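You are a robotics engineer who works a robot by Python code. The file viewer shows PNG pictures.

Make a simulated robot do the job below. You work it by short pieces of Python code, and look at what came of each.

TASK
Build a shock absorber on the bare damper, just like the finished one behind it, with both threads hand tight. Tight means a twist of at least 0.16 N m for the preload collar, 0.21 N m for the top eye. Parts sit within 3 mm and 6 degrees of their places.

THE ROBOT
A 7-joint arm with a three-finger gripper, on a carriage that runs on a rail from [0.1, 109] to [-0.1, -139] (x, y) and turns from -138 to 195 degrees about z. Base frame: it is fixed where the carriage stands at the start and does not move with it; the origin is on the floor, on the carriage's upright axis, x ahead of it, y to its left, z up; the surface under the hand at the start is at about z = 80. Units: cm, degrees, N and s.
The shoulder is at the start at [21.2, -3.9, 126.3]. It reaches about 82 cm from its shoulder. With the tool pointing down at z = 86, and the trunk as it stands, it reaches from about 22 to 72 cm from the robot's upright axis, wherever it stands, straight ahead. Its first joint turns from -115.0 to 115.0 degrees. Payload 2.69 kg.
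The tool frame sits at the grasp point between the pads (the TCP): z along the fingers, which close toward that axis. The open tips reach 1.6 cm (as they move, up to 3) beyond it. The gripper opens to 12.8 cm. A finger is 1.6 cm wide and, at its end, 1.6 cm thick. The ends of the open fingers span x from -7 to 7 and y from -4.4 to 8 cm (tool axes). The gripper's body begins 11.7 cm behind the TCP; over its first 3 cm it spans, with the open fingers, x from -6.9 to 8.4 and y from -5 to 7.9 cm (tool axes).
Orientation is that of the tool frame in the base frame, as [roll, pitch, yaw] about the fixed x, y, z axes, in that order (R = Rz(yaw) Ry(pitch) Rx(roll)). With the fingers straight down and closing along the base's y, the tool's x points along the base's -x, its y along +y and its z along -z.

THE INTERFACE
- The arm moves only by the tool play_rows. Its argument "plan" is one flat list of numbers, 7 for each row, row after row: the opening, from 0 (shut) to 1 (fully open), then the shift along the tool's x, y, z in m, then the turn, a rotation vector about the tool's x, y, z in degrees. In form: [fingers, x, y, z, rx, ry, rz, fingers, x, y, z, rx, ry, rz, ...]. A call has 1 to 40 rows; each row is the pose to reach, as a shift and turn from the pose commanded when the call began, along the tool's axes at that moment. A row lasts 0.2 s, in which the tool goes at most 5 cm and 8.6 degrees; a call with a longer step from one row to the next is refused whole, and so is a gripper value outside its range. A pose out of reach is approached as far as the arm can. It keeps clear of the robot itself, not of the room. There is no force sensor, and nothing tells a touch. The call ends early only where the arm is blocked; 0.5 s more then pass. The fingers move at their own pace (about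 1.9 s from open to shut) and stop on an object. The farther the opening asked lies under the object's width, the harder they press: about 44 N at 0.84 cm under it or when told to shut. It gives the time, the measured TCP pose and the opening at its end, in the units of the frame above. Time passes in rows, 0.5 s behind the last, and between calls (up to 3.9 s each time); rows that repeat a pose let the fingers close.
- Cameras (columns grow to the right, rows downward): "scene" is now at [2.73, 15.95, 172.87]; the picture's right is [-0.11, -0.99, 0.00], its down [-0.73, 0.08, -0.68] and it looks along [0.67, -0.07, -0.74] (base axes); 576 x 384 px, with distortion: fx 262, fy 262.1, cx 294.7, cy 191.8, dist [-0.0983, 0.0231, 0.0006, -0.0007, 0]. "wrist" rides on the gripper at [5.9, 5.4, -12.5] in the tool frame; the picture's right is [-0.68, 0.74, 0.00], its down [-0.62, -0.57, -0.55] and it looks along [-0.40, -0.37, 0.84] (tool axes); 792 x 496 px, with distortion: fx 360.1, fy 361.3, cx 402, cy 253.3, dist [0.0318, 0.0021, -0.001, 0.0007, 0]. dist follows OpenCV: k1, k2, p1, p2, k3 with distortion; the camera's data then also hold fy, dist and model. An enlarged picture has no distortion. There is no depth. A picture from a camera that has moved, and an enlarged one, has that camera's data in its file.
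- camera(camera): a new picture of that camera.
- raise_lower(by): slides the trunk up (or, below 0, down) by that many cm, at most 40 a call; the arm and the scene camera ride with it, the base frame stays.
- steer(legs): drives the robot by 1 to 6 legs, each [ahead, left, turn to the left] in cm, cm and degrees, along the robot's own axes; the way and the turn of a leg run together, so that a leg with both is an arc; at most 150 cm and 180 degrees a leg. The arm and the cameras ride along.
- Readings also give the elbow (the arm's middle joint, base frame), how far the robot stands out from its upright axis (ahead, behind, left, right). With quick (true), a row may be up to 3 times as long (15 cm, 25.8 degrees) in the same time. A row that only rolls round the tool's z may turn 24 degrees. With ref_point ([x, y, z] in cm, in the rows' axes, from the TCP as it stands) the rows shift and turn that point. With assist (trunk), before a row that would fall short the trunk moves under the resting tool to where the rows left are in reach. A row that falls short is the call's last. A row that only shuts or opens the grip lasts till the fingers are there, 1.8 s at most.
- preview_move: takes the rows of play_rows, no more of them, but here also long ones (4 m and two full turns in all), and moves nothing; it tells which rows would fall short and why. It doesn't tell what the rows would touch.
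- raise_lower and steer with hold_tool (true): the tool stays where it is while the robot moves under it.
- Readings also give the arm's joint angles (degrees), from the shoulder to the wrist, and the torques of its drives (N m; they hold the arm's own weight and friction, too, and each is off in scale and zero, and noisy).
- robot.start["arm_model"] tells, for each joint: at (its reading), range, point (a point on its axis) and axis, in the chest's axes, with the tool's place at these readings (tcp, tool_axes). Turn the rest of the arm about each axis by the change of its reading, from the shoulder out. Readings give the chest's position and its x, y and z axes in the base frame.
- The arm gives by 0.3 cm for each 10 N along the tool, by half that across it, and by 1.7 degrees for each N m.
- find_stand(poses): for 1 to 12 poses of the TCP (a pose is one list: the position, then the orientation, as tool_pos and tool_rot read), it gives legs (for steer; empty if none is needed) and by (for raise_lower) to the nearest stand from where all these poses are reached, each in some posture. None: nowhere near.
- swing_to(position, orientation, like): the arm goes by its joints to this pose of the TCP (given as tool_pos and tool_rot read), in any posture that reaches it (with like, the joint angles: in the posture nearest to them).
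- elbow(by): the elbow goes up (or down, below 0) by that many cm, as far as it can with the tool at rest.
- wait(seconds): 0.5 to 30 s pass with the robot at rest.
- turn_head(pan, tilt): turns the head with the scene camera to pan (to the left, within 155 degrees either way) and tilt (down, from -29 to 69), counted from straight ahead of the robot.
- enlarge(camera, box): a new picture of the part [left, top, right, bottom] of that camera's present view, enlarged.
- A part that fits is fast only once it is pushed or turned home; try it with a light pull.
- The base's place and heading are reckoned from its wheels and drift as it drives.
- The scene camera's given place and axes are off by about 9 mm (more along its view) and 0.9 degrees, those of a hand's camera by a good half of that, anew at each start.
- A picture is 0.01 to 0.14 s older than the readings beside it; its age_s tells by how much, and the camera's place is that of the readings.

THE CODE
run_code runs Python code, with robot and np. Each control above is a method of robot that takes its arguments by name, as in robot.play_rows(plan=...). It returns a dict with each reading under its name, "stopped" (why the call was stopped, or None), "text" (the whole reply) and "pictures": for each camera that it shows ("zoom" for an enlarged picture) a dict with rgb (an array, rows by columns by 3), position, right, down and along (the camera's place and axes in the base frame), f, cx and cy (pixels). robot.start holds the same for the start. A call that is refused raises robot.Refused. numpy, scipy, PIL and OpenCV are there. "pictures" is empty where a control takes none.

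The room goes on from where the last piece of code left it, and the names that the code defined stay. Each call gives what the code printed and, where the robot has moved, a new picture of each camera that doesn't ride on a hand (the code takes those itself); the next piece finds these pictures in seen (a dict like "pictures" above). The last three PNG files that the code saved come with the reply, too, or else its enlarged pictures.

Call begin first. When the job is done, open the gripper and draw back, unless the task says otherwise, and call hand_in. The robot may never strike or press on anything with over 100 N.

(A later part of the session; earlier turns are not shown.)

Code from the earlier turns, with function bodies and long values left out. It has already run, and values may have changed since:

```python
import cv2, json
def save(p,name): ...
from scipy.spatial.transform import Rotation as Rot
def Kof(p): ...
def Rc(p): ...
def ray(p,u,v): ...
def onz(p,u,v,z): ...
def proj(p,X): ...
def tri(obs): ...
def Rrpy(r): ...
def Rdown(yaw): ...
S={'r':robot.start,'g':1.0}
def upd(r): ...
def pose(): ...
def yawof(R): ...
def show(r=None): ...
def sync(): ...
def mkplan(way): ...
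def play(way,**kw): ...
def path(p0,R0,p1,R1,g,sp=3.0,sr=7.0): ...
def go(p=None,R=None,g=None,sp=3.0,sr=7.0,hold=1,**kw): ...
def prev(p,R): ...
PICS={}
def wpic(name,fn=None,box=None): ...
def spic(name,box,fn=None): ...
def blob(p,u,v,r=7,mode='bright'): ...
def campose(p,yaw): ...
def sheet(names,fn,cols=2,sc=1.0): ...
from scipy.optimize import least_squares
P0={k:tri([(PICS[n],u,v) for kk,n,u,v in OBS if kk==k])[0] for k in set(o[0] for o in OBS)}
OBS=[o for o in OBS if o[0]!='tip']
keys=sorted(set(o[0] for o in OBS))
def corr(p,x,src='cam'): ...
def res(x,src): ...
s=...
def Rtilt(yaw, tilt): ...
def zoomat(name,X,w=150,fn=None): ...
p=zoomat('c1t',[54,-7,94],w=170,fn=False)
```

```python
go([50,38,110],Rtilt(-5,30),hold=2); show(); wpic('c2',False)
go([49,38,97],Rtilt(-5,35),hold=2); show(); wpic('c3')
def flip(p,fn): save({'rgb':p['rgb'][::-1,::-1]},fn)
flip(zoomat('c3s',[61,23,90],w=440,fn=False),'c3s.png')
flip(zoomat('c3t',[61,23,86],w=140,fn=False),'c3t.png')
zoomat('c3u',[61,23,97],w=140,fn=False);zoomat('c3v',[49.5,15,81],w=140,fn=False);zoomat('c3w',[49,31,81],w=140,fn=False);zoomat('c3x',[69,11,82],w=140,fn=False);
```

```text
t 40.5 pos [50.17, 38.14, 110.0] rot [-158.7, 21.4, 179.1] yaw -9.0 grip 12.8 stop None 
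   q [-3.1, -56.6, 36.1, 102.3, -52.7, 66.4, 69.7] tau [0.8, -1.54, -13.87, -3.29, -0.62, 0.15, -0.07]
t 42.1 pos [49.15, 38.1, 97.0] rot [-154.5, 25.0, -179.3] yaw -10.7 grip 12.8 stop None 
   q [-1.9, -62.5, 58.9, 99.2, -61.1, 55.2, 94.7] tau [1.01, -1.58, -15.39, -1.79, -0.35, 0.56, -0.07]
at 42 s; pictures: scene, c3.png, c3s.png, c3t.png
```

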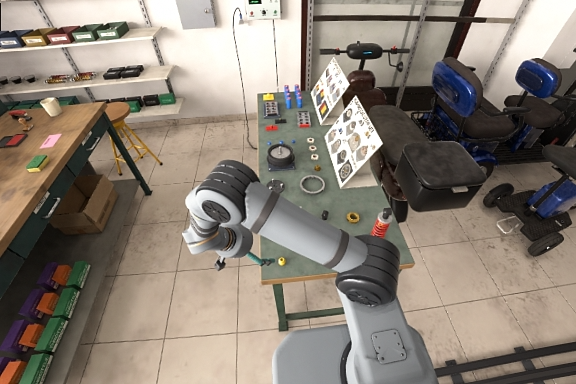

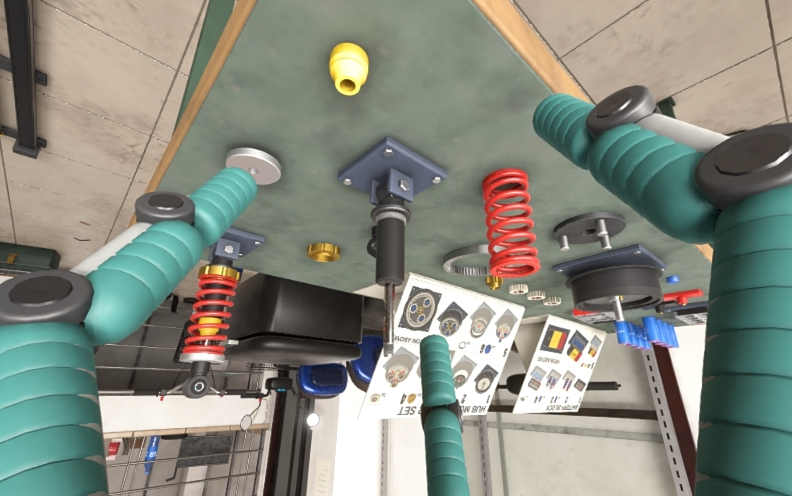

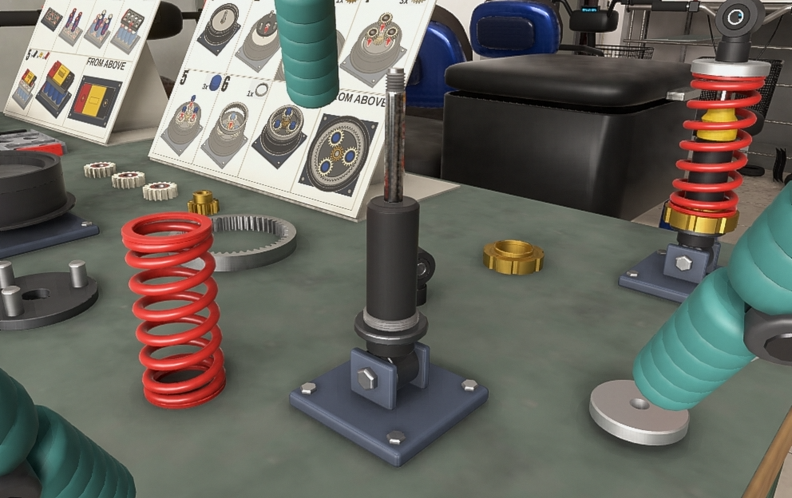

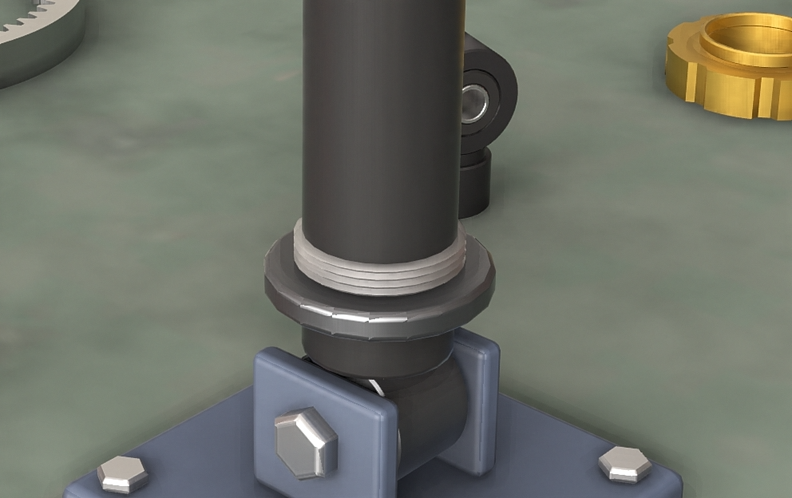

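```python
zoomat('c3y',[71,30.5,85],w=230,fn=False);zoomat('c3z',[67,-1,81],w=130,fn=False);zoomat('c3q',[54,-7,93],w=280,fn=False)
sheet([PICS[n]['rgb'][::-1,::-1] for n in ['c3u','c3v','c3w','c3y','c3z','c3q']],'s.png')
```

```text
at 42 s; pictures: s.png
```

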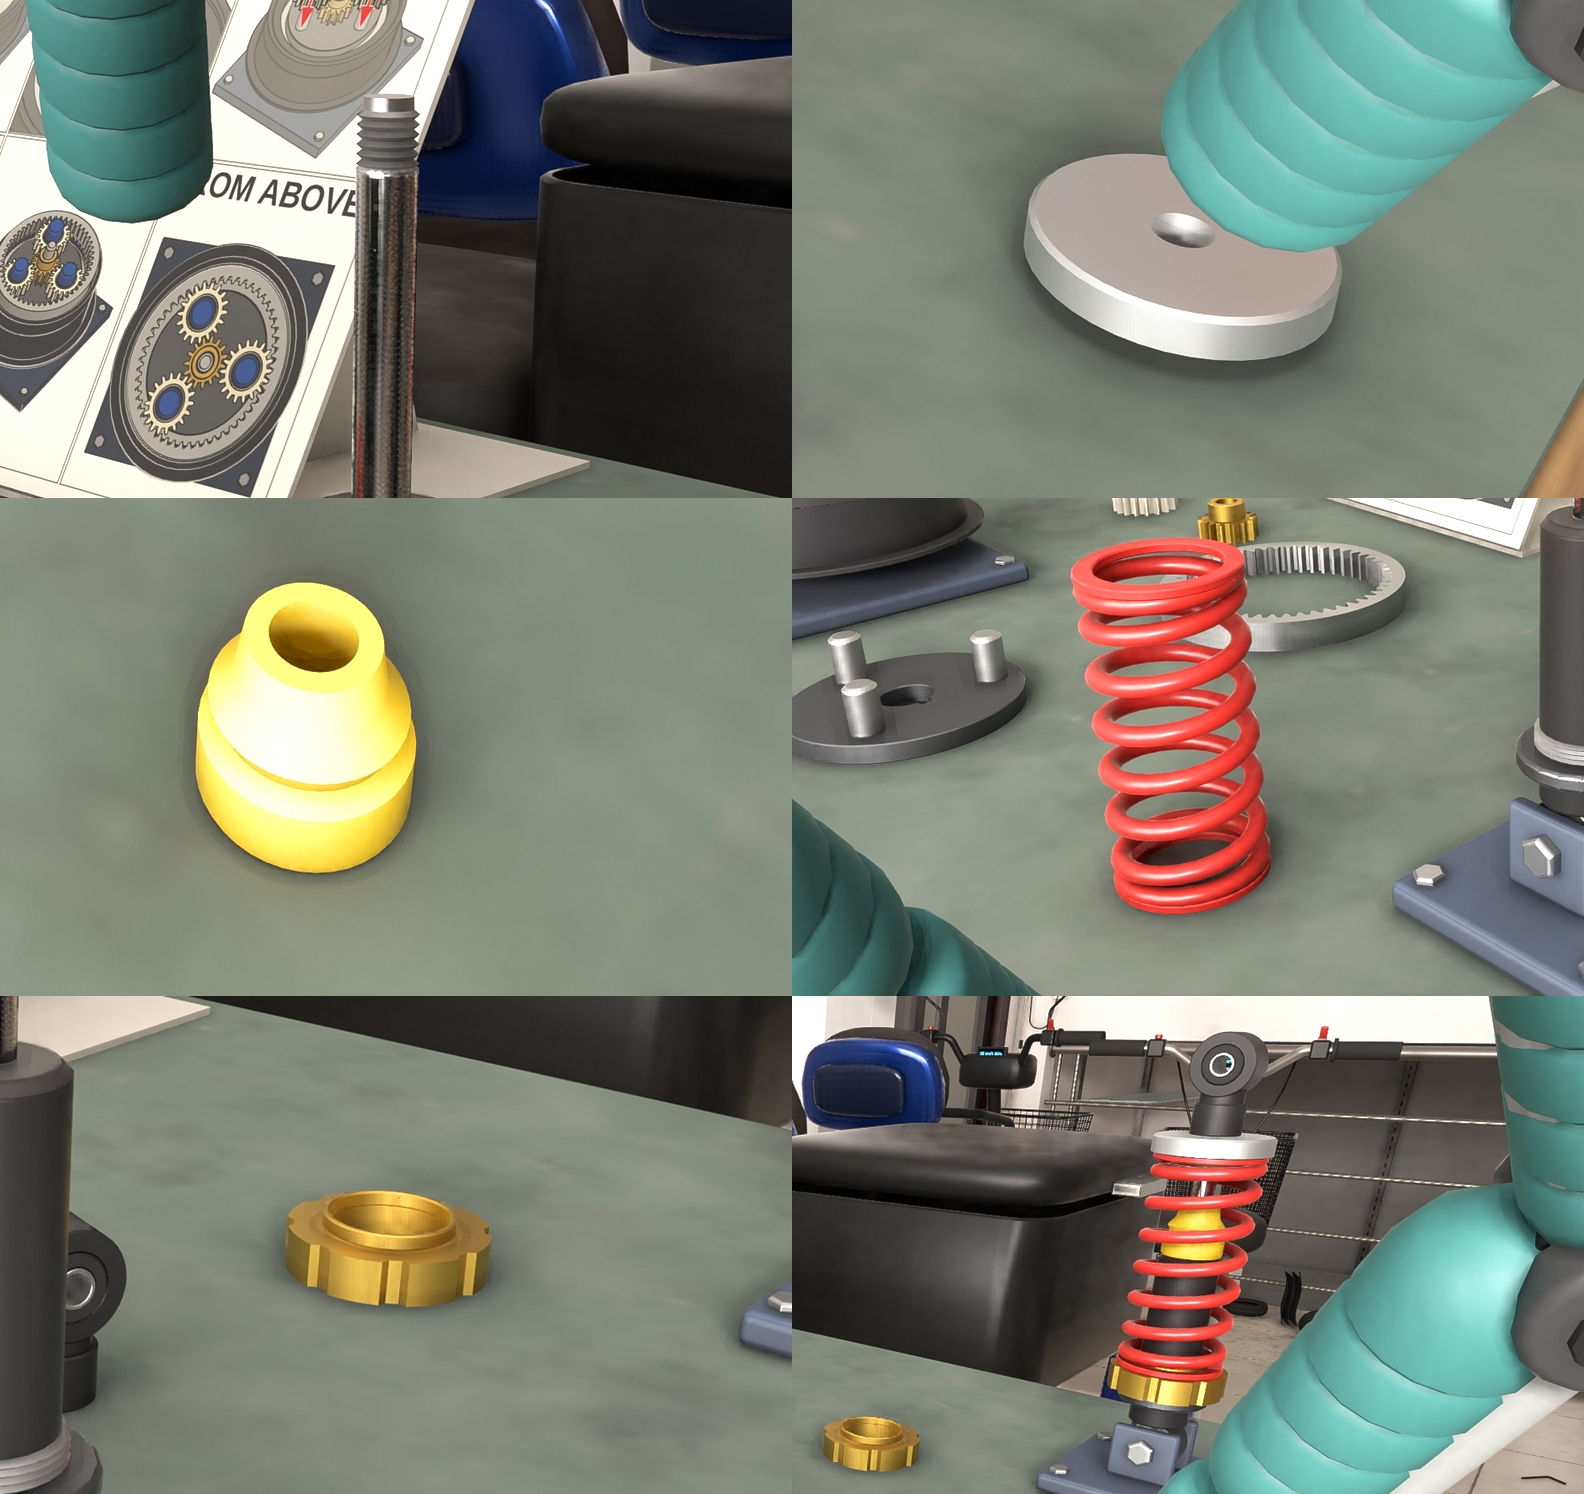

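```python
for i,k in enumerate(keys): P0[k]=s.x[6+3*i:9+3*i].copy()
X0=s.x[:6].copy()
P0['S2']=np.array([50.45,-10.1,81.4])
OBS=[o for o in OBS if o[0]!='S3' or o[1]!='b0']
vis2={'c0':'S1 S2 S4','c1':'S1 S2 S4 S3','c2':'D1 D2 D4 S1 S4','c3':'D1 D2 D4 S4'}
OBS=[o for o in OBS if o[1] not in vis2]
tiles=[]
for n,ks in vis2.items():
    for k in ks.split():
        u,v=proj(corr(PICS[n],X0),P0[k])[0]
        b=blob(PICS[n],u,v,r=8)
        if b is None: continue
        b=blob(PICS[n],b[0],b[1],r=7)
        OBS.append((k,n,b[0],b[1])); print(k,n,round(u,1),round(v,1),np.round(b,1))
        t=cv2.getRectSubPix(np.ascontiguousarray(PICS[n]['rgb']),(25,25),(float(b[0]),float(b[1]))); t=cv2.resize(t,None,fx=8,fy=8,interpolation=cv2.INTER_CUBIC); cv2.circle(t,(100,100),2,(255,0,0),-1); cv2.putText(t,k+n,(5,20),0,0.6,(255,255,0),2); tiles.append(t)
sheet(tiles,'s.png',cols=6)
```

```text
S1 c0 380.5 42.2 [381.6  41.2]
S2 c0 371.1 92.9 [371.6  91.3]
S4 c0 441.4 54.9 [442.8  55.8]
S1 c1 397.6 92.7 [399.7  93.4]
S2 c1 376.0 136.4 [377.8 136.1]
S4 c1 467.1 109.2 [470.  112.6]
S3 c1 438.7 150.7 [438.7 148.7]
D1 c2 383.6 76.6 [384.8  72. ]
D2 c2 348.2 112.3 [348.8 110.3]
D4 c2 425.6 110.6 [426.4 108.4]
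S1 c2 221.6 175.8 [230.2 178.3]
S4 c2 264.2 193.7 [264.8 192. ]
D1 c3 388.3 154.2 [388.4 150.3]
D2 c3 347.1 182.8 [347.  180.3]
D4 c3 436.3 181.5 [436.5 179.4]
S4 c3 255.9 244.0 [256.7 242.5]
at 42 s; pictures: s.png
```

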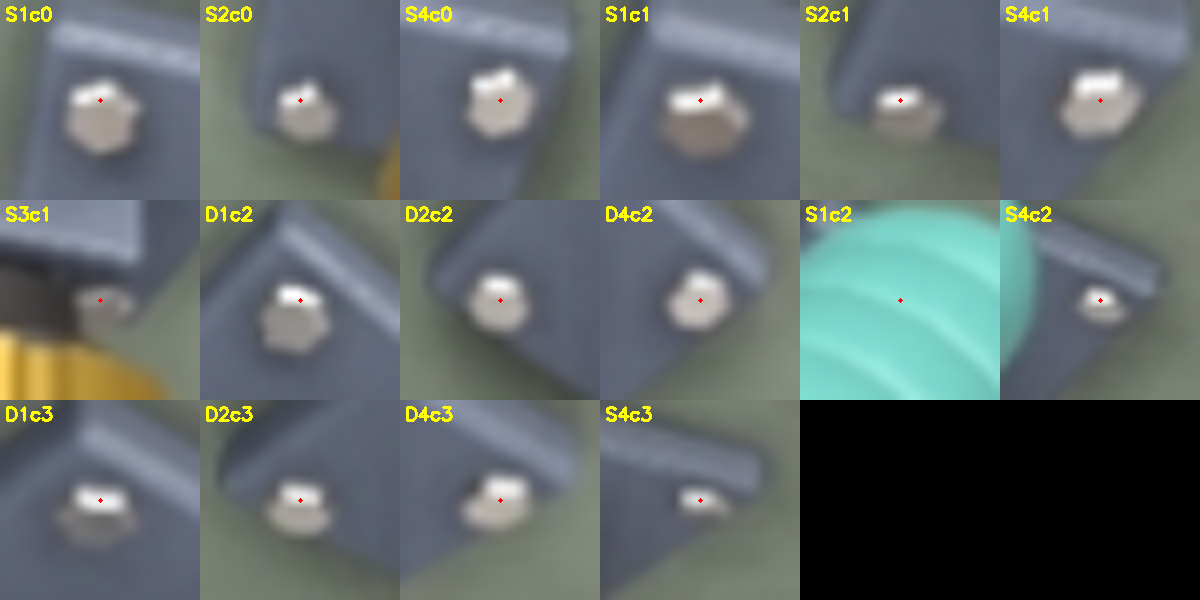

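```python
off={'S1c0':(.4,2),'S2c0':(.75,1.4),'S4c0':(0,.4),'S1c1':(.5,2.5),'S2c1':(.9,1.6),'S4c1':(0,.5),'D1c2':(-.5,2.5),'D2c2':(-.2,.4),'D4c2':(-.1,0),'S4c2':(.2,.6),'D1c3':(-.2,2.1),'D2c3':(-.1,1.2),'D4c3':(-.4,.4),'S4c3':(.6,.6)}
O2=[]
def sil(p,u,v,r=7):
    im=p['rgb'].astype(float); u0,v0=int(round(u)),int(round(v))
    a=im[v0-r:v0+r+1,u0-r:u0+r+1,0]; lo=np.percentile(a,30); hi=min(a.max(),lo+55); th=(lo+hi)/2
    m=(a>th).astype('uint8'); n,l=cv2.connectedComponents(m,connectivity=4); yy,xx=np.mgrid[-r:r+1,-r:r+1]
    mm=(l==l[r,r])&(np.hypot(xx+u0-u,yy+v0-v)<6)
    mm=cv2.dilate(mm.astype('uint8'),np.ones((3,3)))>0
    w=np.clip((a-lo-8)/(hi-lo-8),0,1)*mm
    return u0+(w*xx).sum()/w.sum(), v0+(w*yy).sum()/w.sum()
tiles=[]
def tile(n,u,v,lab,w=25,sc=8):
    t=cv2.getRectSubPix(np.ascontiguousarray(PICS[n]['rgb']),(w,w),(float(u),float(v))); t=cv2.resize(t,None,fx=sc,fy=sc,interpolation=cv2.INTER_CUBIC); cv2.circle(t,(w*sc//2,w*sc//2),2,(255,0,0),-1); cv2.putText(t,lab,(5,15),0,0.5,(255,255,0),1); return t
for k,n,u,v in OBS:
    if n[0]=='c':
        if k+n not in off: continue
        u+=off[k+n][0]; v+=off[k+n][1]
    elif k!='seat': u,v=sil(PICS[n],u,v)
    O2.append((k,n,u,v)); tiles.append(tile(n,u,v,k+n,w=19,sc=6))
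sheet(tiles,'s.png',cols=12)
tiles=[];TP={}
for n in ['a0','a1','a2','b0','b1','b2','b3','b4','b5','c2','c3']:
    u,v=proj(corr(PICS[n],X0),[61.05,23.0,99.4])[0]; TP[n]=(u,v); tiles.append(tile(n,u,v,n,w=31,sc=8))
sheet(tiles,'s2.png',cols=6)
```

```text
at 42 s; pictures: s.png, s2.png
```

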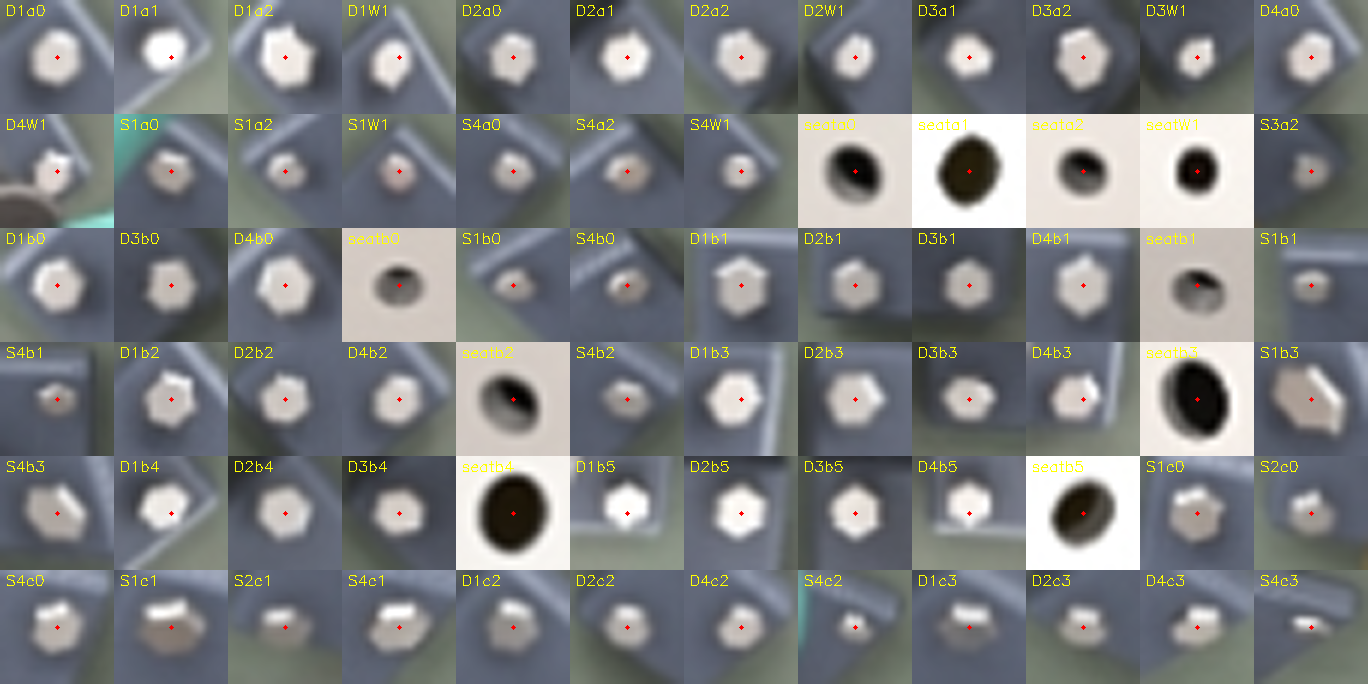

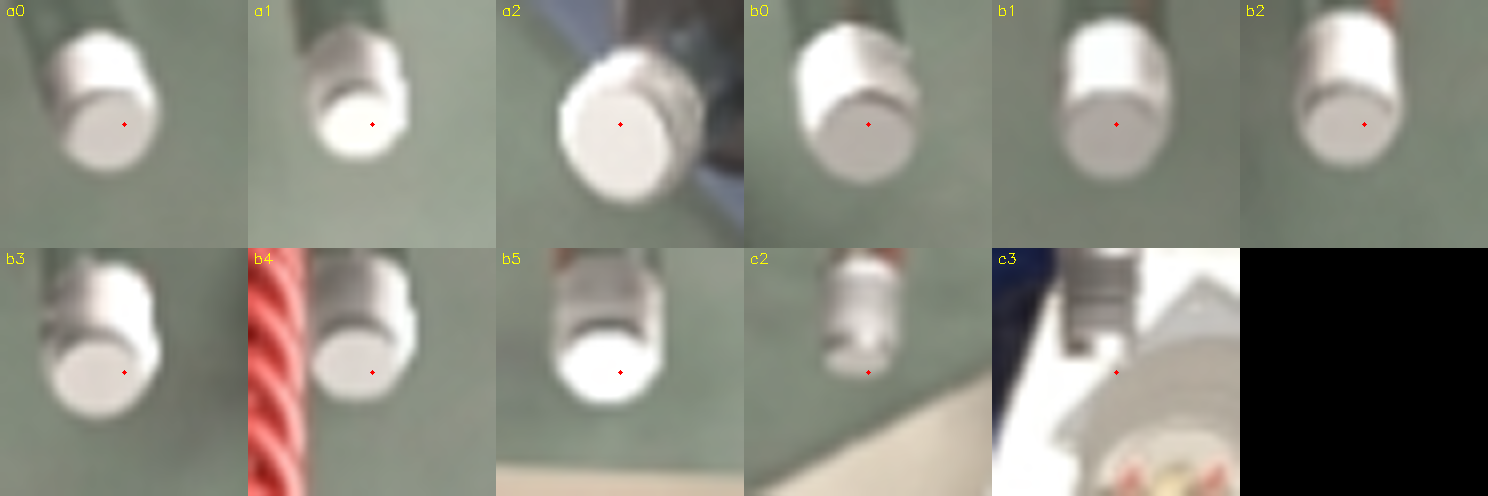

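```python
tt={'a0':(107,130),'a1':(109,125),'a2':(126,143),'b0':(121,142),'b1':(121,135),'b2':(108,129),'b3':(97,130),'b4':(108,117),'b5':(111,120),'c2':(113,112)}
O3=[o for o in O2 if o[0]+o[1] not in('D1a1','D1W1','D4W1','D1b4','D1b5','D4b5','S3a2','S1b3','D1a2')]
for n,(a,b) in tt.items(): O3.append(('tip',n,TP[n][0]+(a-123.5)/8,TP[n][1]+(b-123.5)/8))
pz=PICS['c3u']; H,Wd=pz['rgb'].shape[:2]; print(H,Wd,pz['f'],pz['cx'],pz['cy'],pz['position'],PICS['c3']['position'])
o,w=ray(pz,Wd-1-389,H-1-96); u,v=proj(PICS['c3'],o+w*30)[0]; O3.append(('tip','c3',u,v))
P0['tip']=np.array([61.05,23,99.3])
keys=sorted(set(o[0] for o in O3)); names=sorted(set(o[1] for o in O3))
CAM_R=Rot.from_matrix([PICS[n]['tool'][1].T@Rc(PICS[n]) for n in names]).mean().as_matrix()
CAM_T=np.mean([PICS[n]['tool'][1].T@(PICS[n]['position']-PICS[n]['tool'][0]) for n in names],0); print(CAM_T)
def toolavg(p):
    tp,tR=p['tool']; R2=Rc(p)@CAM_R.T; p2=np.array(p['position'])-R2@CAM_T
    return (tp+p2)/2, Rot.from_matrix([tR,R2]).mean().as_matrix()
def camfrom(p,tp,tR,x):
    q=dict(p); q['position']=tp+tR@(CAM_T+x[:3]); R2=tR@CAM_R@Rot.from_rotvec(x[3:6],degrees=True).as_matrix()
    q['right'],q['down'],q['along']=R2.T; return q
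TA={n:toolavg(PICS[n]) for n in names}
nk=len(keys)
def unpack(x):
    cs={}
    for j,n in enumerate(names):
        d=x[6+3*nk+6*j:12+3*nk+6*j]; tp,tR=TA[n]
        cs[n]=camfrom(PICS[n],tp+d[:3],Rot.from_rotvec(d[3:],degrees=True).as_matrix()@tR,x)
    return cs
def res(x):
    cs=unpack(x); out=[]
    for k,n,u,v in O3:
        i=keys.index(k); out+=list((proj(cs[n],x[6+3*i:9+3*i])[0]-[u,v])/0.25)
    d=x[6+3*nk:].reshape(-1,6)/np.array([.05,.05,.05,.1,.1,.1])
    return np.r_[out,x[:3]/0.4,x[3:6]/0.4,d.ravel()]
s=least_squares(res,np.r_[np.zeros(6),np.concatenate([P0[k] for k in keys]),np.zeros(6*len(names))],loss='soft_l1',f_scale=2)
cov=np.linalg.inv(s.jac.T@s.jac); sd=np.sqrt(np.diag(cov))
print(s.x[:6],sd[:6],np.sqrt(np.mean(s.fun[:2*len(O3)]**2)))
for i,k in enumerate(keys): print(k,s.x[6+3*i:9+3*i],sd[6+3*i:9+3*i]); P0[k]=s.x[6+3*i:9+3*i].copy()
print(s.x[6+3*nk:].reshape(-1,6))
XC=s.x[:6].copy(); CS=unpack(s.x)
```

```text
498 792 2040.4 480.6 -183.0 [ 39.9   48.25 102.54] [ 39.9   48.25 102.54]
[  5.9    5.43 -12.53]
[ 0.07 -0.24  0.16 -0.02  0.09 -0.27] [0.05 0.04 0.09 0.06 0.07 0.08] 0.540293504324251
D1 [57.67 26.37 81.38] [0.03 0.03 0.09]
D2 [57.64 19.64 81.36] [0.02 0.03 0.09]
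D3 [64.38 19.61 81.34] [0.03 0.03 0.1 ]
D4 [64.35 26.35 81.38] [0.03 0.03 0.09]
S1 [50.62 -3.55 81.33] [0.04 0.07 0.1 ]
S2 [ 50.6  -10.2   81.32] [0.06 0.16 0.15]
S4 [57.32 -3.6  81.29] [0.04 0.06 0.1 ]
seat [49.49 14.95 81.27] [0.03 0.03 0.1 ]
tip [61.01 22.93 99.29] [0.02 0.02 0.09]
[[ 0.02  0.03  0.01  0.09 -0.06  0.02]
 [ 0.03 -0.01  0.05  0.04  0.05 -0.05]
 [-0.01  0.04 -0.    0.04 -0.05  0.  ]
 [ 0.02  0.01  0.01 -0.08 -0.04  0.  ]
 [-0.02  0.01 -0.02 -0.    0.05 -0.03]
 [ 0.02  0.01  0.05  0.06 -0.04  0.11]
 [-0.03 -0.03 -0.01 -0.04 -0.    0.05]
 [-0.    0.03 -0.04 -0.02  0.05 -0.01]
 [ 0.01 -0.01 -0.   -0.01 -0.01 -0.03]
 [-0.   -0.03 -0.04 -0.02 -0.01  0.01]
 [ 0.02 -0.01  0.02 -0.04 -0.04  0.02]
 [-0.04  0.01 -0.05  0.05  0.09 -0.03]
 [-0.01 -0.04  0.03 -0.06  0.01  0.02]
 [-0.   -0.02 -0.01 -0.01 -0.03 -0.12]]
at 42 s; pictures: none, as the robot has not moved
```

```python
def cal(n):
    p=PICS[n] if isinstance(n,str) else n
    if isinstance(n,str):
        b=n[:2] if n[:2] in CS else ('a2' if n in('z0','z1','z2') else None)
        if b and np.allclose(PICS[b]['position'],p['position']):
            q=dict(p); q.update({k:CS[b][k] for k in('position','right','down','along')}); return q
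    return camfrom(p,*toolavg(p),XC)
def rz(p,u,v,ax):
    o,w=ray(p,u,v); d=np.array(ax[:2])-o[:2]; t=d@w[:2]/(w[:2]@w[:2]); X=o+t*w
    return round(float((w[0]*d[1]-w[1]*d[0])/np.linalg.norm(w[:2])),3), round(float(X[2]),2)
def zcyl(p,u,v,ax,r):
    o,w=ray(p,u,v); d=o[:2]-np.array(ax[:2]); a=w[:2]@w[:2]; b=2*d@w[:2]; c=d@d-r*r
    t=(-b-np.sqrt(b*b-4*a*c))/(2*a); return round(float((o+t*w)[2]),2)
F=lambda u,v:(791-u,497-v)
AX=np.array([61.01,22.97]); SX=np.array([53.96,-6.92])
p=cal('c3t')
for lab,a in [('body',(303,100)),('body',(463,100)),('thr',(294,240)),('thr',(466,245)),('fl',(264,275)),('fl',(496,275))]: print(lab,rz(p,*F(*a),AX))
print('thr top',zcyl(p,*F(380,264),AX,1.2),'thr bot',zcyl(p,*F(380,296),AX,1.25),'flange top',zcyl(p,*F(380,317),AX,1.75),'bot',zcyl(p,*F(380,337),AX,1.75))
p=cal('c3u')
for lab,a in [('rod',(355,300)),('rod',(416,300)),('tip',(363,100)),('tip',(414,100)),('thr',(359,120)),('thr',(418,120)),('shoulder',(357,168)),('sh',(418,168))]: print(lab,rz(p,*F(*a),AX))
p=cal('c3s'); print('body top',rz(p,*F(367,205),AX),rz(p,*F(419,205),AX),rz(p,*F(393,202),AX))
p=cal('c1s')
for lab,a in [('seat top',(327,96)),('seat top',(444,96)),('seatbot',(327,114)),('eye neck',(361,70)),('eye neck',(410,70)),('collar top',(332,335)),('collar top',(442,335)),('collar bot',(333,358)),('collar bot',(441,358)),('bump bot',(357,214)),('bump bot',(416,214)),('spring',(334,231)),('spring',(439,212))]: print(lab,rz(p,*F(*a),SX))
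p=cal('c0s'); print('eye',rz(p,368,415,SX),rz(p,434,415,SX))
p=cal('c3q'); print('eye top',rz(p,*F(1228-792,1031-996),SX),'ctr',rz(p,*F(1228-792,1064-996),SX),'seat',rz(p,*F(1151-792,1140-996),SX),rz(p,*F(1277-792,1142-996),SX))
```

```text
body (-1.383, 88.85)
body (1.395, 88.9)
thr (-1.536, 86.14)
thr (1.536, 86.11)
fl (-2.075, 85.45)
fl (2.09, 85.56)
thr top 86.28 thr bot 85.68 flange top 85.54 bot 85.15
rod (-0.475, 96.15)
rod (0.505, 96.16)
tip (-0.391, 99.26)
tip (0.399, 99.26)
thr (-0.449, 98.95)
thr (0.468, 98.96)
shoulder (-0.47, 98.22)
sh (0.486, 98.23)
body top (-1.334, 92.39) (1.373, 92.43) (0.019, 92.56)
seat top (-2.563, 98.13)
seat top (2.619, 98.14)
seatbot (-2.584, 97.33)
eye neck (-1.053, 99.25)
eye neck (1.102, 99.26)
collar top (-2.636, 86.61)
collar top (2.707, 86.51)
collar bot (-2.619, 85.38)
collar bot (2.677, 85.27)
bump bot (-1.335, 92.64)
bump bot (1.404, 92.62)
spring (-2.411, 91.87)
spring (2.473, 92.75)
eye (1.516, 101.02) (-1.627, 101.01)
eye top (-0.296, 102.71) ctr (-0.034, 101.32) seat (-2.648, 97.86) (2.566, 98.02)
at 42 s; pictures: none, as the robot has not moved
```

```python
go([50,38,110],Rtilt(-5,20)); go([52,36,110],0,hold=2); show()
def grip(g,n=1):
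    return play([(g,S['p'],S['R'])]*n)
sc=robot.camera(camera='scene')['pictures']['scene']; u,v=proj(sc,S['p']+[0,0,5])[0]; print(u,v)
ims=[]
for g in [0.7,0.42,0.2,0.08]:
    r=grip(g,2); print(g,r['grip_width'],r['t']); wpic('g%d'%(g*100),False); ims.append(spic('gs',[u-60,v-40,u+60,v+40],'tmp.png')['rgb'])
sheet(['g70','g42','g20','g8'],'s.png'); sheet(ims,'s2.png')
```

```text
t 45.3 pos [52.18, 36.11, 110.08] rot [180.0, -0.1, 179.8] yaw -0.2 grip 12.8 stop None 
   q [8.2, -45.6, 33.0, 97.6, -15.4, 57.8, 22.0] tau [0.79, -1.19, -13.69, -4.11, 0.1, -0.09, -0.12]
259.0795183952979 203.55475934502334
0.7 9.0 46.4
0.42 5.39 47.6
0.2 2.6 48.6
0.08 1.01 49.6
at 50 s; pictures: scene, tmp.png, s.png, s2.png
```

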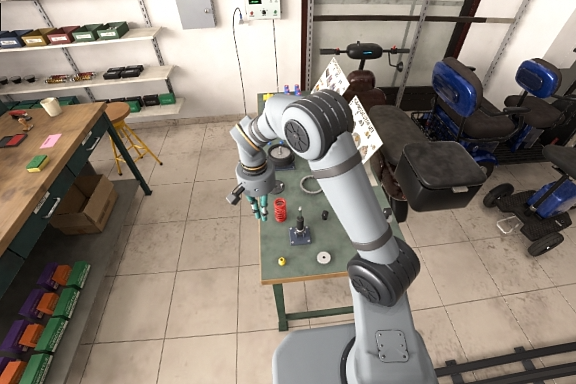

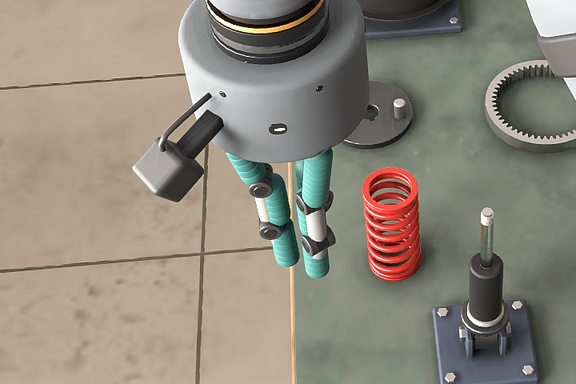

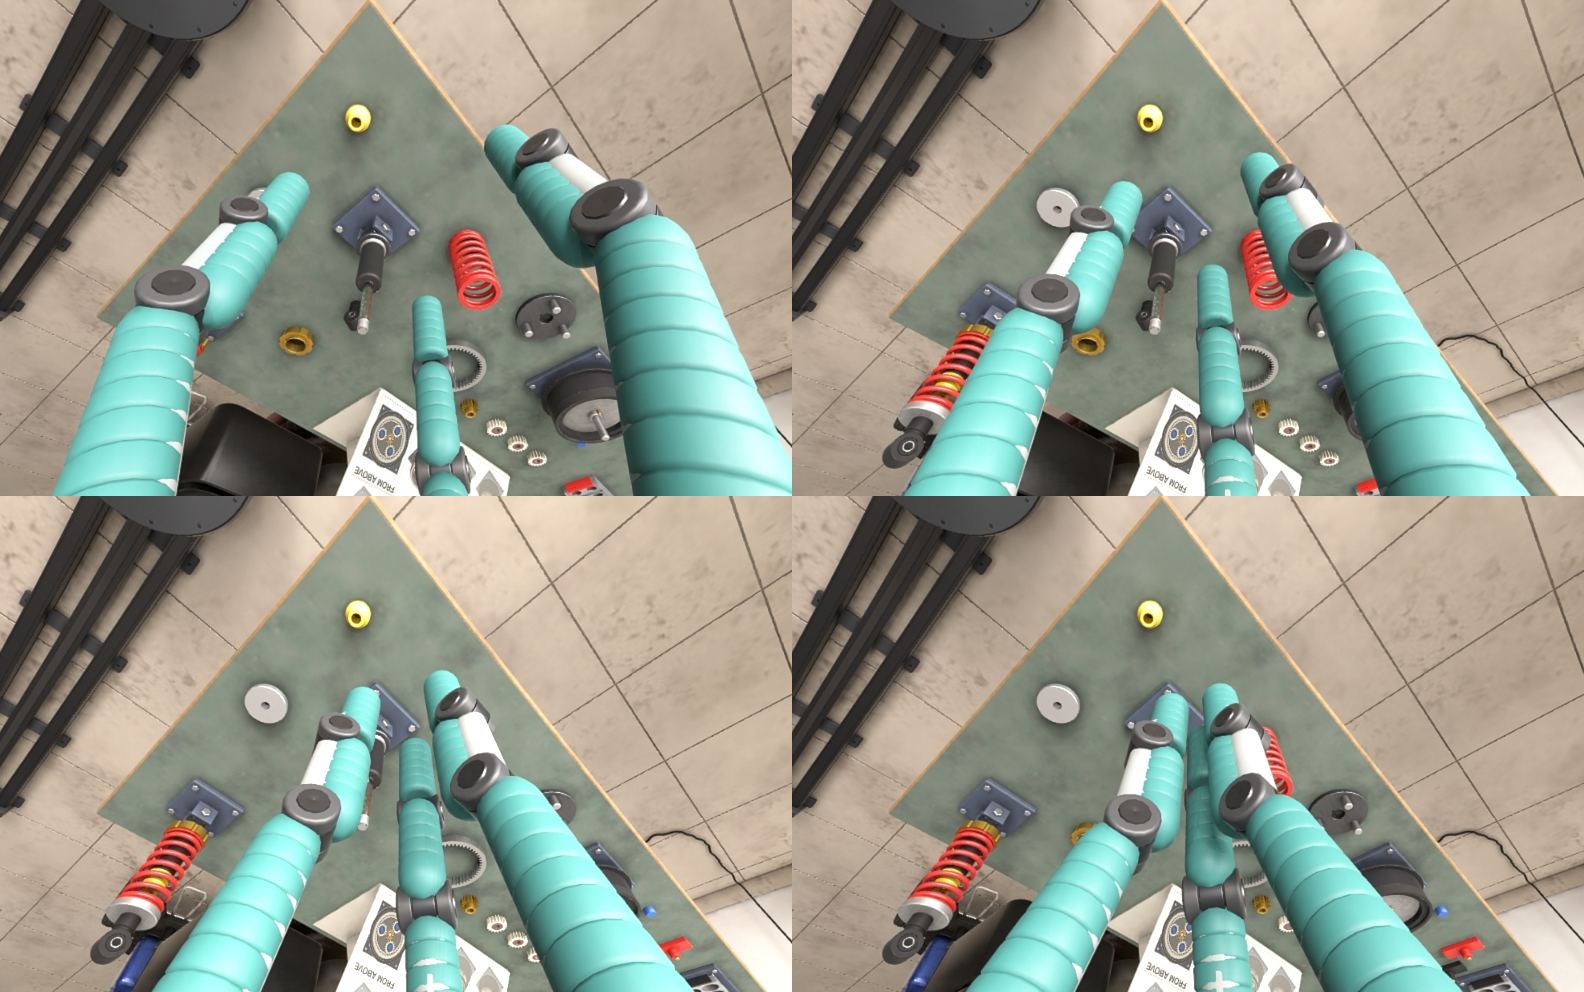

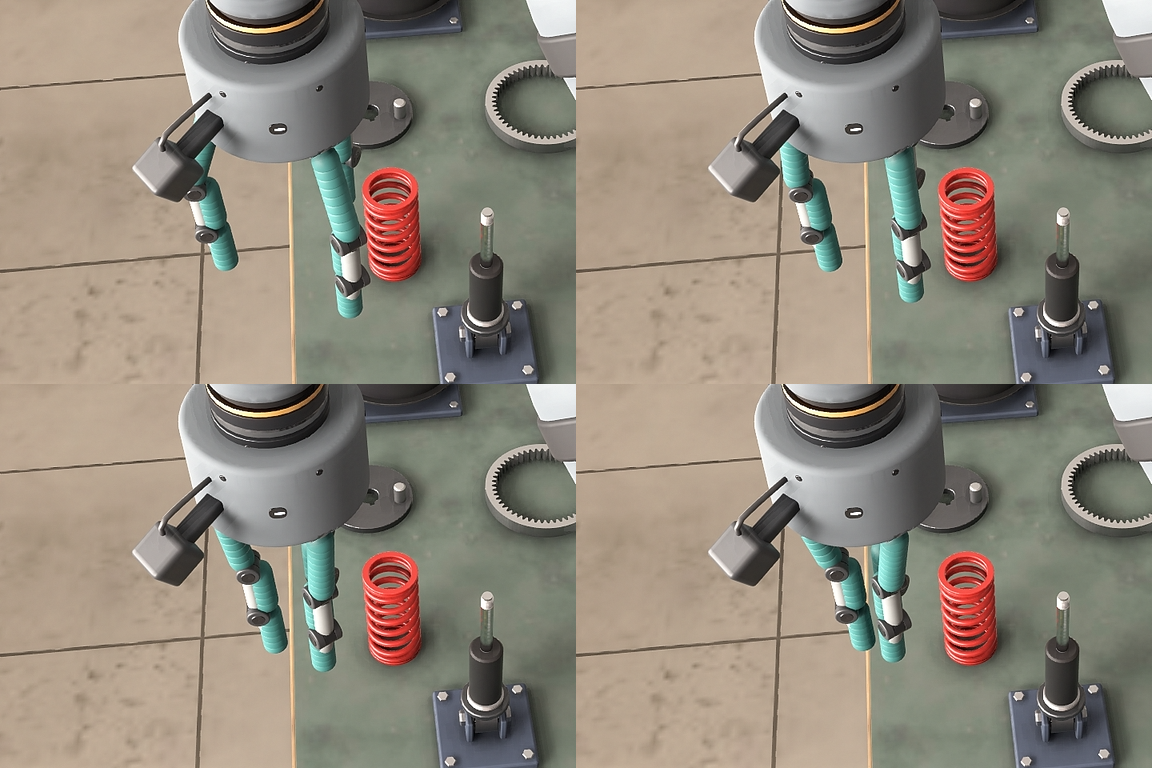

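```python
def toolcam(p):
    return camfrom(p,np.zeros(3),np.eye(3),XC)
def circ(c,r,n=48):
    a=np.linspace(0,2*np.pi,n); return np.c_[c[0]+r*np.cos(a),c[1]+r*np.sin(a),np.full(n,c[2])]
def draw(im,p,pts,col=(255,0,255),sc=1,off=(0,0)):
    uv=(proj(p,pts)-np.array(off)+0.5)*sc-0.5; cv2.polylines(im,[np.round(uv*16).astype(np.int32)],False,col,1,cv2.LINE_AA,4)
ims=[]
for n,w in [('a0',12.8),('g70',9.0),('g42',5.39),('g20',2.6)]:
    p=toolcam(PICS[n]); x0,y0=(200,80) if n=='a0' else (250,110)
    im=cv2.resize(PICS[n]['rgb'][y0:y0+280,x0:x0+400],None,fx=2,fy=2,interpolation=cv2.INTER_CUBIC)
    for a in (90,210,330):
        c=(w/2+0.8)*np.array([np.cos(np.radians(a)),np.sin(np.radians(a))])
        for z,col in [(1.6,(255,0,0)),(3.0,(0,0,255))]: draw(im,p,circ([*c,z],0.8),col,2,(x0,y0))
    ims.append(im)
sheet(ims,'s.png')
```

```text
at 50 s; pictures: s.png
```

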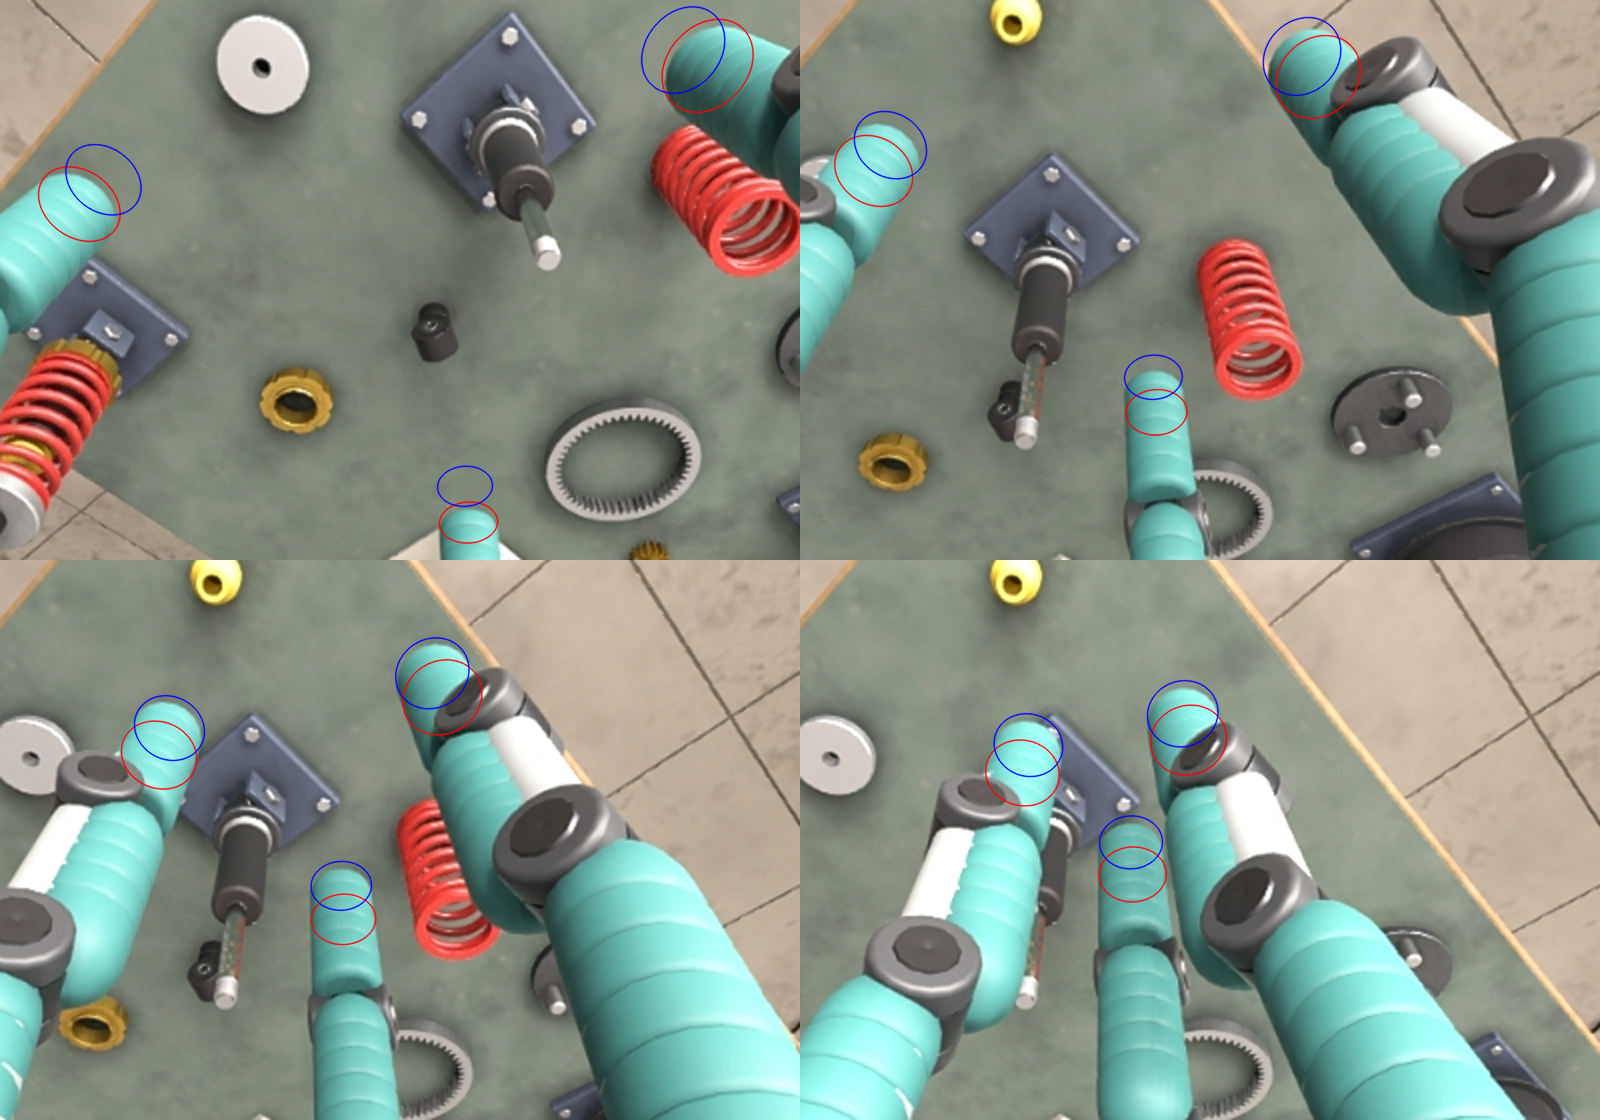

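```python
T=lambda d: tri([(cal(n),u,v) for n,(u,v) in d.items()])
print('collar',T({'a0':(349,281.5),'a1':(236,41),'a2':(530,180),'b0':(589,257),'b1':(436,321),'b2':(315,312)}))
print('bump',T({'a1':(551,167),'a2':(218,71),'b0':(300,166),'b1':(285,66),'b2':(400,28),'b3':(506,55),'b4':(534,171),'b5':(487,251)}))
print('spring',T({'a0':(578,196),'a1':(410,298),'b2':(541,237),'b3':(470,293),'b4':(380,314),'b5':(297,274)}))
print('eye',T({'a0':(418,249),'a1':(316,149),'a2':(486,94),'b0':(555,188),'b1':(460,258),'b2':(385,280),'b3':(305,229),'b4':(274,154),'b5':(318,58)}))
print('collar top',tri([(cal('z2'),436,398),(cal('c3z'),*F(388,1211-996)),(cal('c0s'),666,74)]))
print('bump top',tri([(cal('z1'),101,247),(cal('c3w'),*F(314,636-498))]))
```

```text
collar (array([67.32, -1.42, 81.22]), [0.21, 0.16, 0.05, 0.18, 0.11, 0.1])
bump (array([49.78, 31.33, 82.45]), [0.05, 0.02, 0.13, 0.07, 0.05, 0.13, 0.09, 0.13])
spring (array([71.39, 30.12, 90.36]), [0.09, 0.09, 0.12, 0.11, 0.07, 0.14])
eye (array([68.94, 11.06, 82.95]), [0.15, 0.1, 0.1, 0.11, 0.07, 0.2, 0.11, 0.11, 0.06])
collar top (array([67.34, -1.26, 81.77]), [0.04, 0.04, 0.06])
bump top (array([49.86, 31.22, 82.53]), [0.02, 0.02])
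at 50 s; pictures: none, as the robot has not moved
```

```python
COL=np.array([67.34,-1.28]); BUM=np.array([49.84,31.25]); SPR=np.array([71.39,30.12]); EYE=np.array([68.94,11.06]); SEA=np.array([49.49,14.95])
def over(n,items,flipit=False):
    p=cal(n); im=np.ascontiguousarray(p['rgb']).copy()
    for c,z,r in items: draw(im,p,circ([c[0],c[1],z],r),(0,255,255))
    return im[::-1,::-1] if flipit else im
p=cal('c3w'); f=lambda u,v:F(u,v-498)
print('bump',[rz(p,*f(*a),BUM) for a in [(196,760),(412,790),(244,625),(384,648),(269,630),(359,642)]],zcyl(p,*f(305,872),BUM,1.38))
p=cal('c3y'); f=lambda u,v:F(u-792,v-498)
print('spring',[rz(p,*f(*a),SPR) for a in [(1071,574),(1246,557),(1092,570),(1225,557),(1114,888),(1272,868)]],zcyl(p,*f(1188,913),SPR,2.45))
p=cal('c3z'); f=lambda u,v:F(u,v-996)
print('collar',[rz(p,*f(*a),COL) for a in [(286,1226),(492,1236),(323,1207),(456,1215),(333,1208),(447,1215)]],zcyl(p,*f(390,1305),COL,2.66),zcyl(p,*f(390,1263),COL,2.66))
p=cal('c3v'); f=lambda u,v:F(u-792,v)
print('seat',[rz(p,*f(*a),SEA) for a in [(1027,205),(1342,275),(1151,224),(1215,236)]],zcyl(p,*f(1180,356),SEA,2.6),zcyl(p,*f(1184,320),SEA,2.6))
ims=[over('c3w',[(BUM,80.1,1.38),(BUM,82.53,.8),(BUM,82.53,.53)],1),over('c3y',[(SPR,80.1,2.45),(SPR,90.5,2.45),(SPR,90.5,1.85)],1),over('c3z',[(COL,80.1,2.66),(COL,81.3,2.66),(COL,81.75,1.7)],1),over('c3v',[(SEA,81.3,2.5),(SEA,80.5,2.6)],1),over('z2',[(COL,81.3,2.66),(COL,81.75,1.7),(COL,81.75,1.5),(EYE,80.1,1.08),(EYE,81.5,1.08)]),over('z1',[(BUM,80.1,1.38),(BUM,82.53,.8),(AX,99.29,.4),(AX,92.5,1.39),(AX,85.4,2.08)])]
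sheet(ims,'s.png')
```

```text
bump [(-1.375, 80.3), (1.317, 80.42), (-0.879, 82.59), (0.815, 82.58), (-0.573, 82.55), (0.514, 82.59)] 80.27
spring [(-2.365, 90.61), (2.512, 90.64), (-1.794, 90.65), (1.914, 90.68), (-2.417, 80.17), (2.471, 79.96)] 80.29
collar [(-2.63, 81.16), (2.762, 81.38), (-1.69, 81.76), (1.786, 81.86), (-1.425, 81.75), (1.555, 81.83)] 80.18 81.35
seat [(-2.673, 81.34), (2.524, 81.46), (-0.58, 81.44), (0.471, 81.51)] 80.66 81.37
at 50 s; pictures: s.png
```

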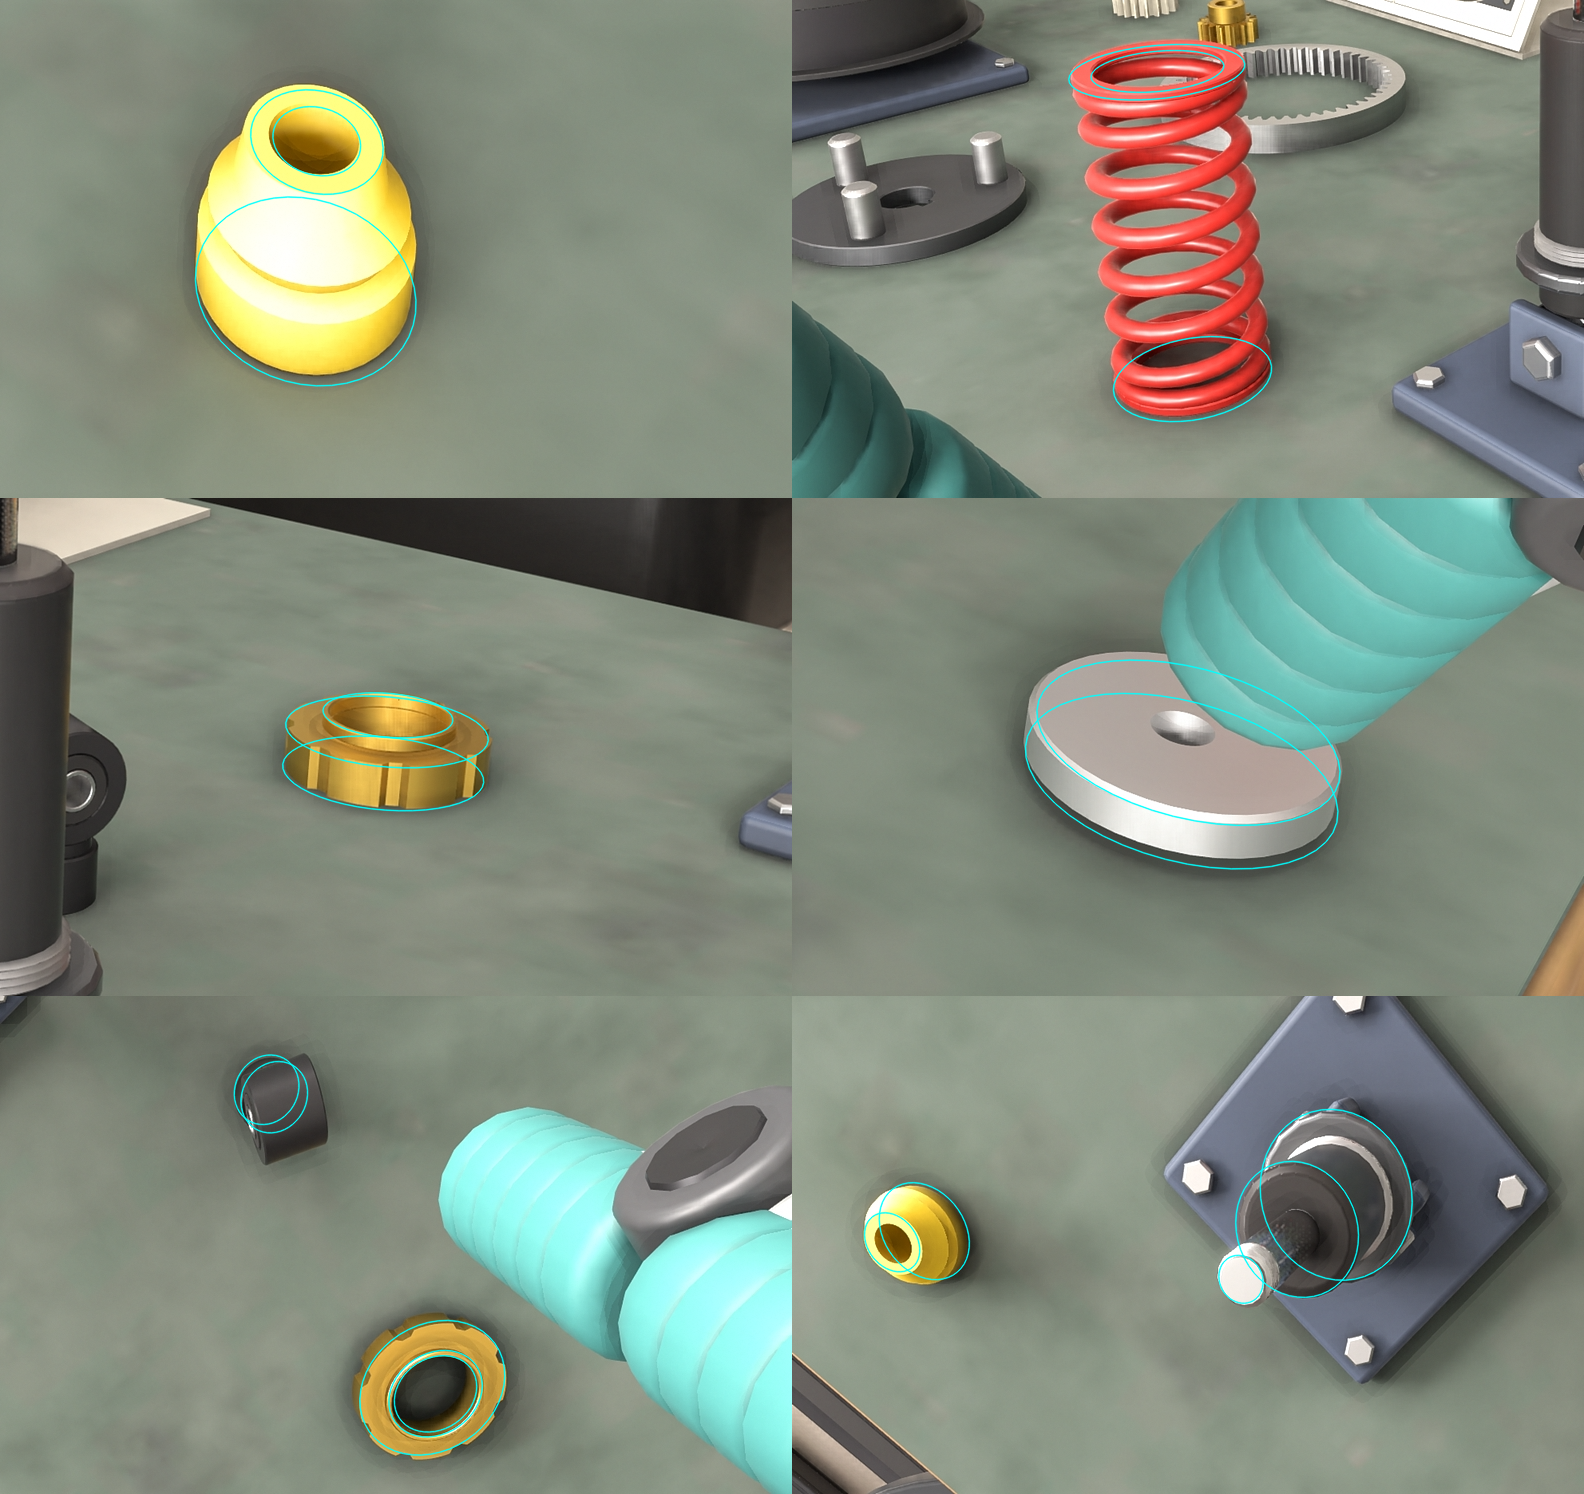

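```python
grip(0.6)
prev([*COL,83.3],-45)
go([58,20,112],-20); go([*COL,112],-45); go([*COL,93],-45,hold=2); show()
def est(name='e',fn=False,box=None):
    p=wpic(name,fn,box); tp,tR=toolavg(p)
    tl=tR[:,2]; print('est',tp,'cmd',S['p'],'tilt(x,y deg)',np.degrees(tl[:2]),'yaw %.2f'%yawof(tR))
    return tp,tR
est('p0','p0.png'); zoomat('p0z',[*COL,81.4],w=200,fn=False)
save({'rgb':over('p0z',[(COL,81.4,2.7),(COL,81.8,1.74),(COL,81.8,1.49)])},'s.png')
```

```text
every row is in reach
t 57.1 pos [67.4, -1.22, 92.84] rot [-179.9, 0.0, 135.1] yaw -44.9 grip 7.64 stop None 
   q [25.7, -14.7, 72.1, 59.3, -15.4, 56.9, 18.8] tau [0.98, -1.62, -18.26, -3.87, 0.15, -0.16, -0.05]
est [67.45 -1.19 92.91] cmd [67.34 -1.28 93.  ] tilt(x,y deg) [-0.05 -0.09] yaw -44.88
at 57 s; pictures: scene, p0.png, s.png
```

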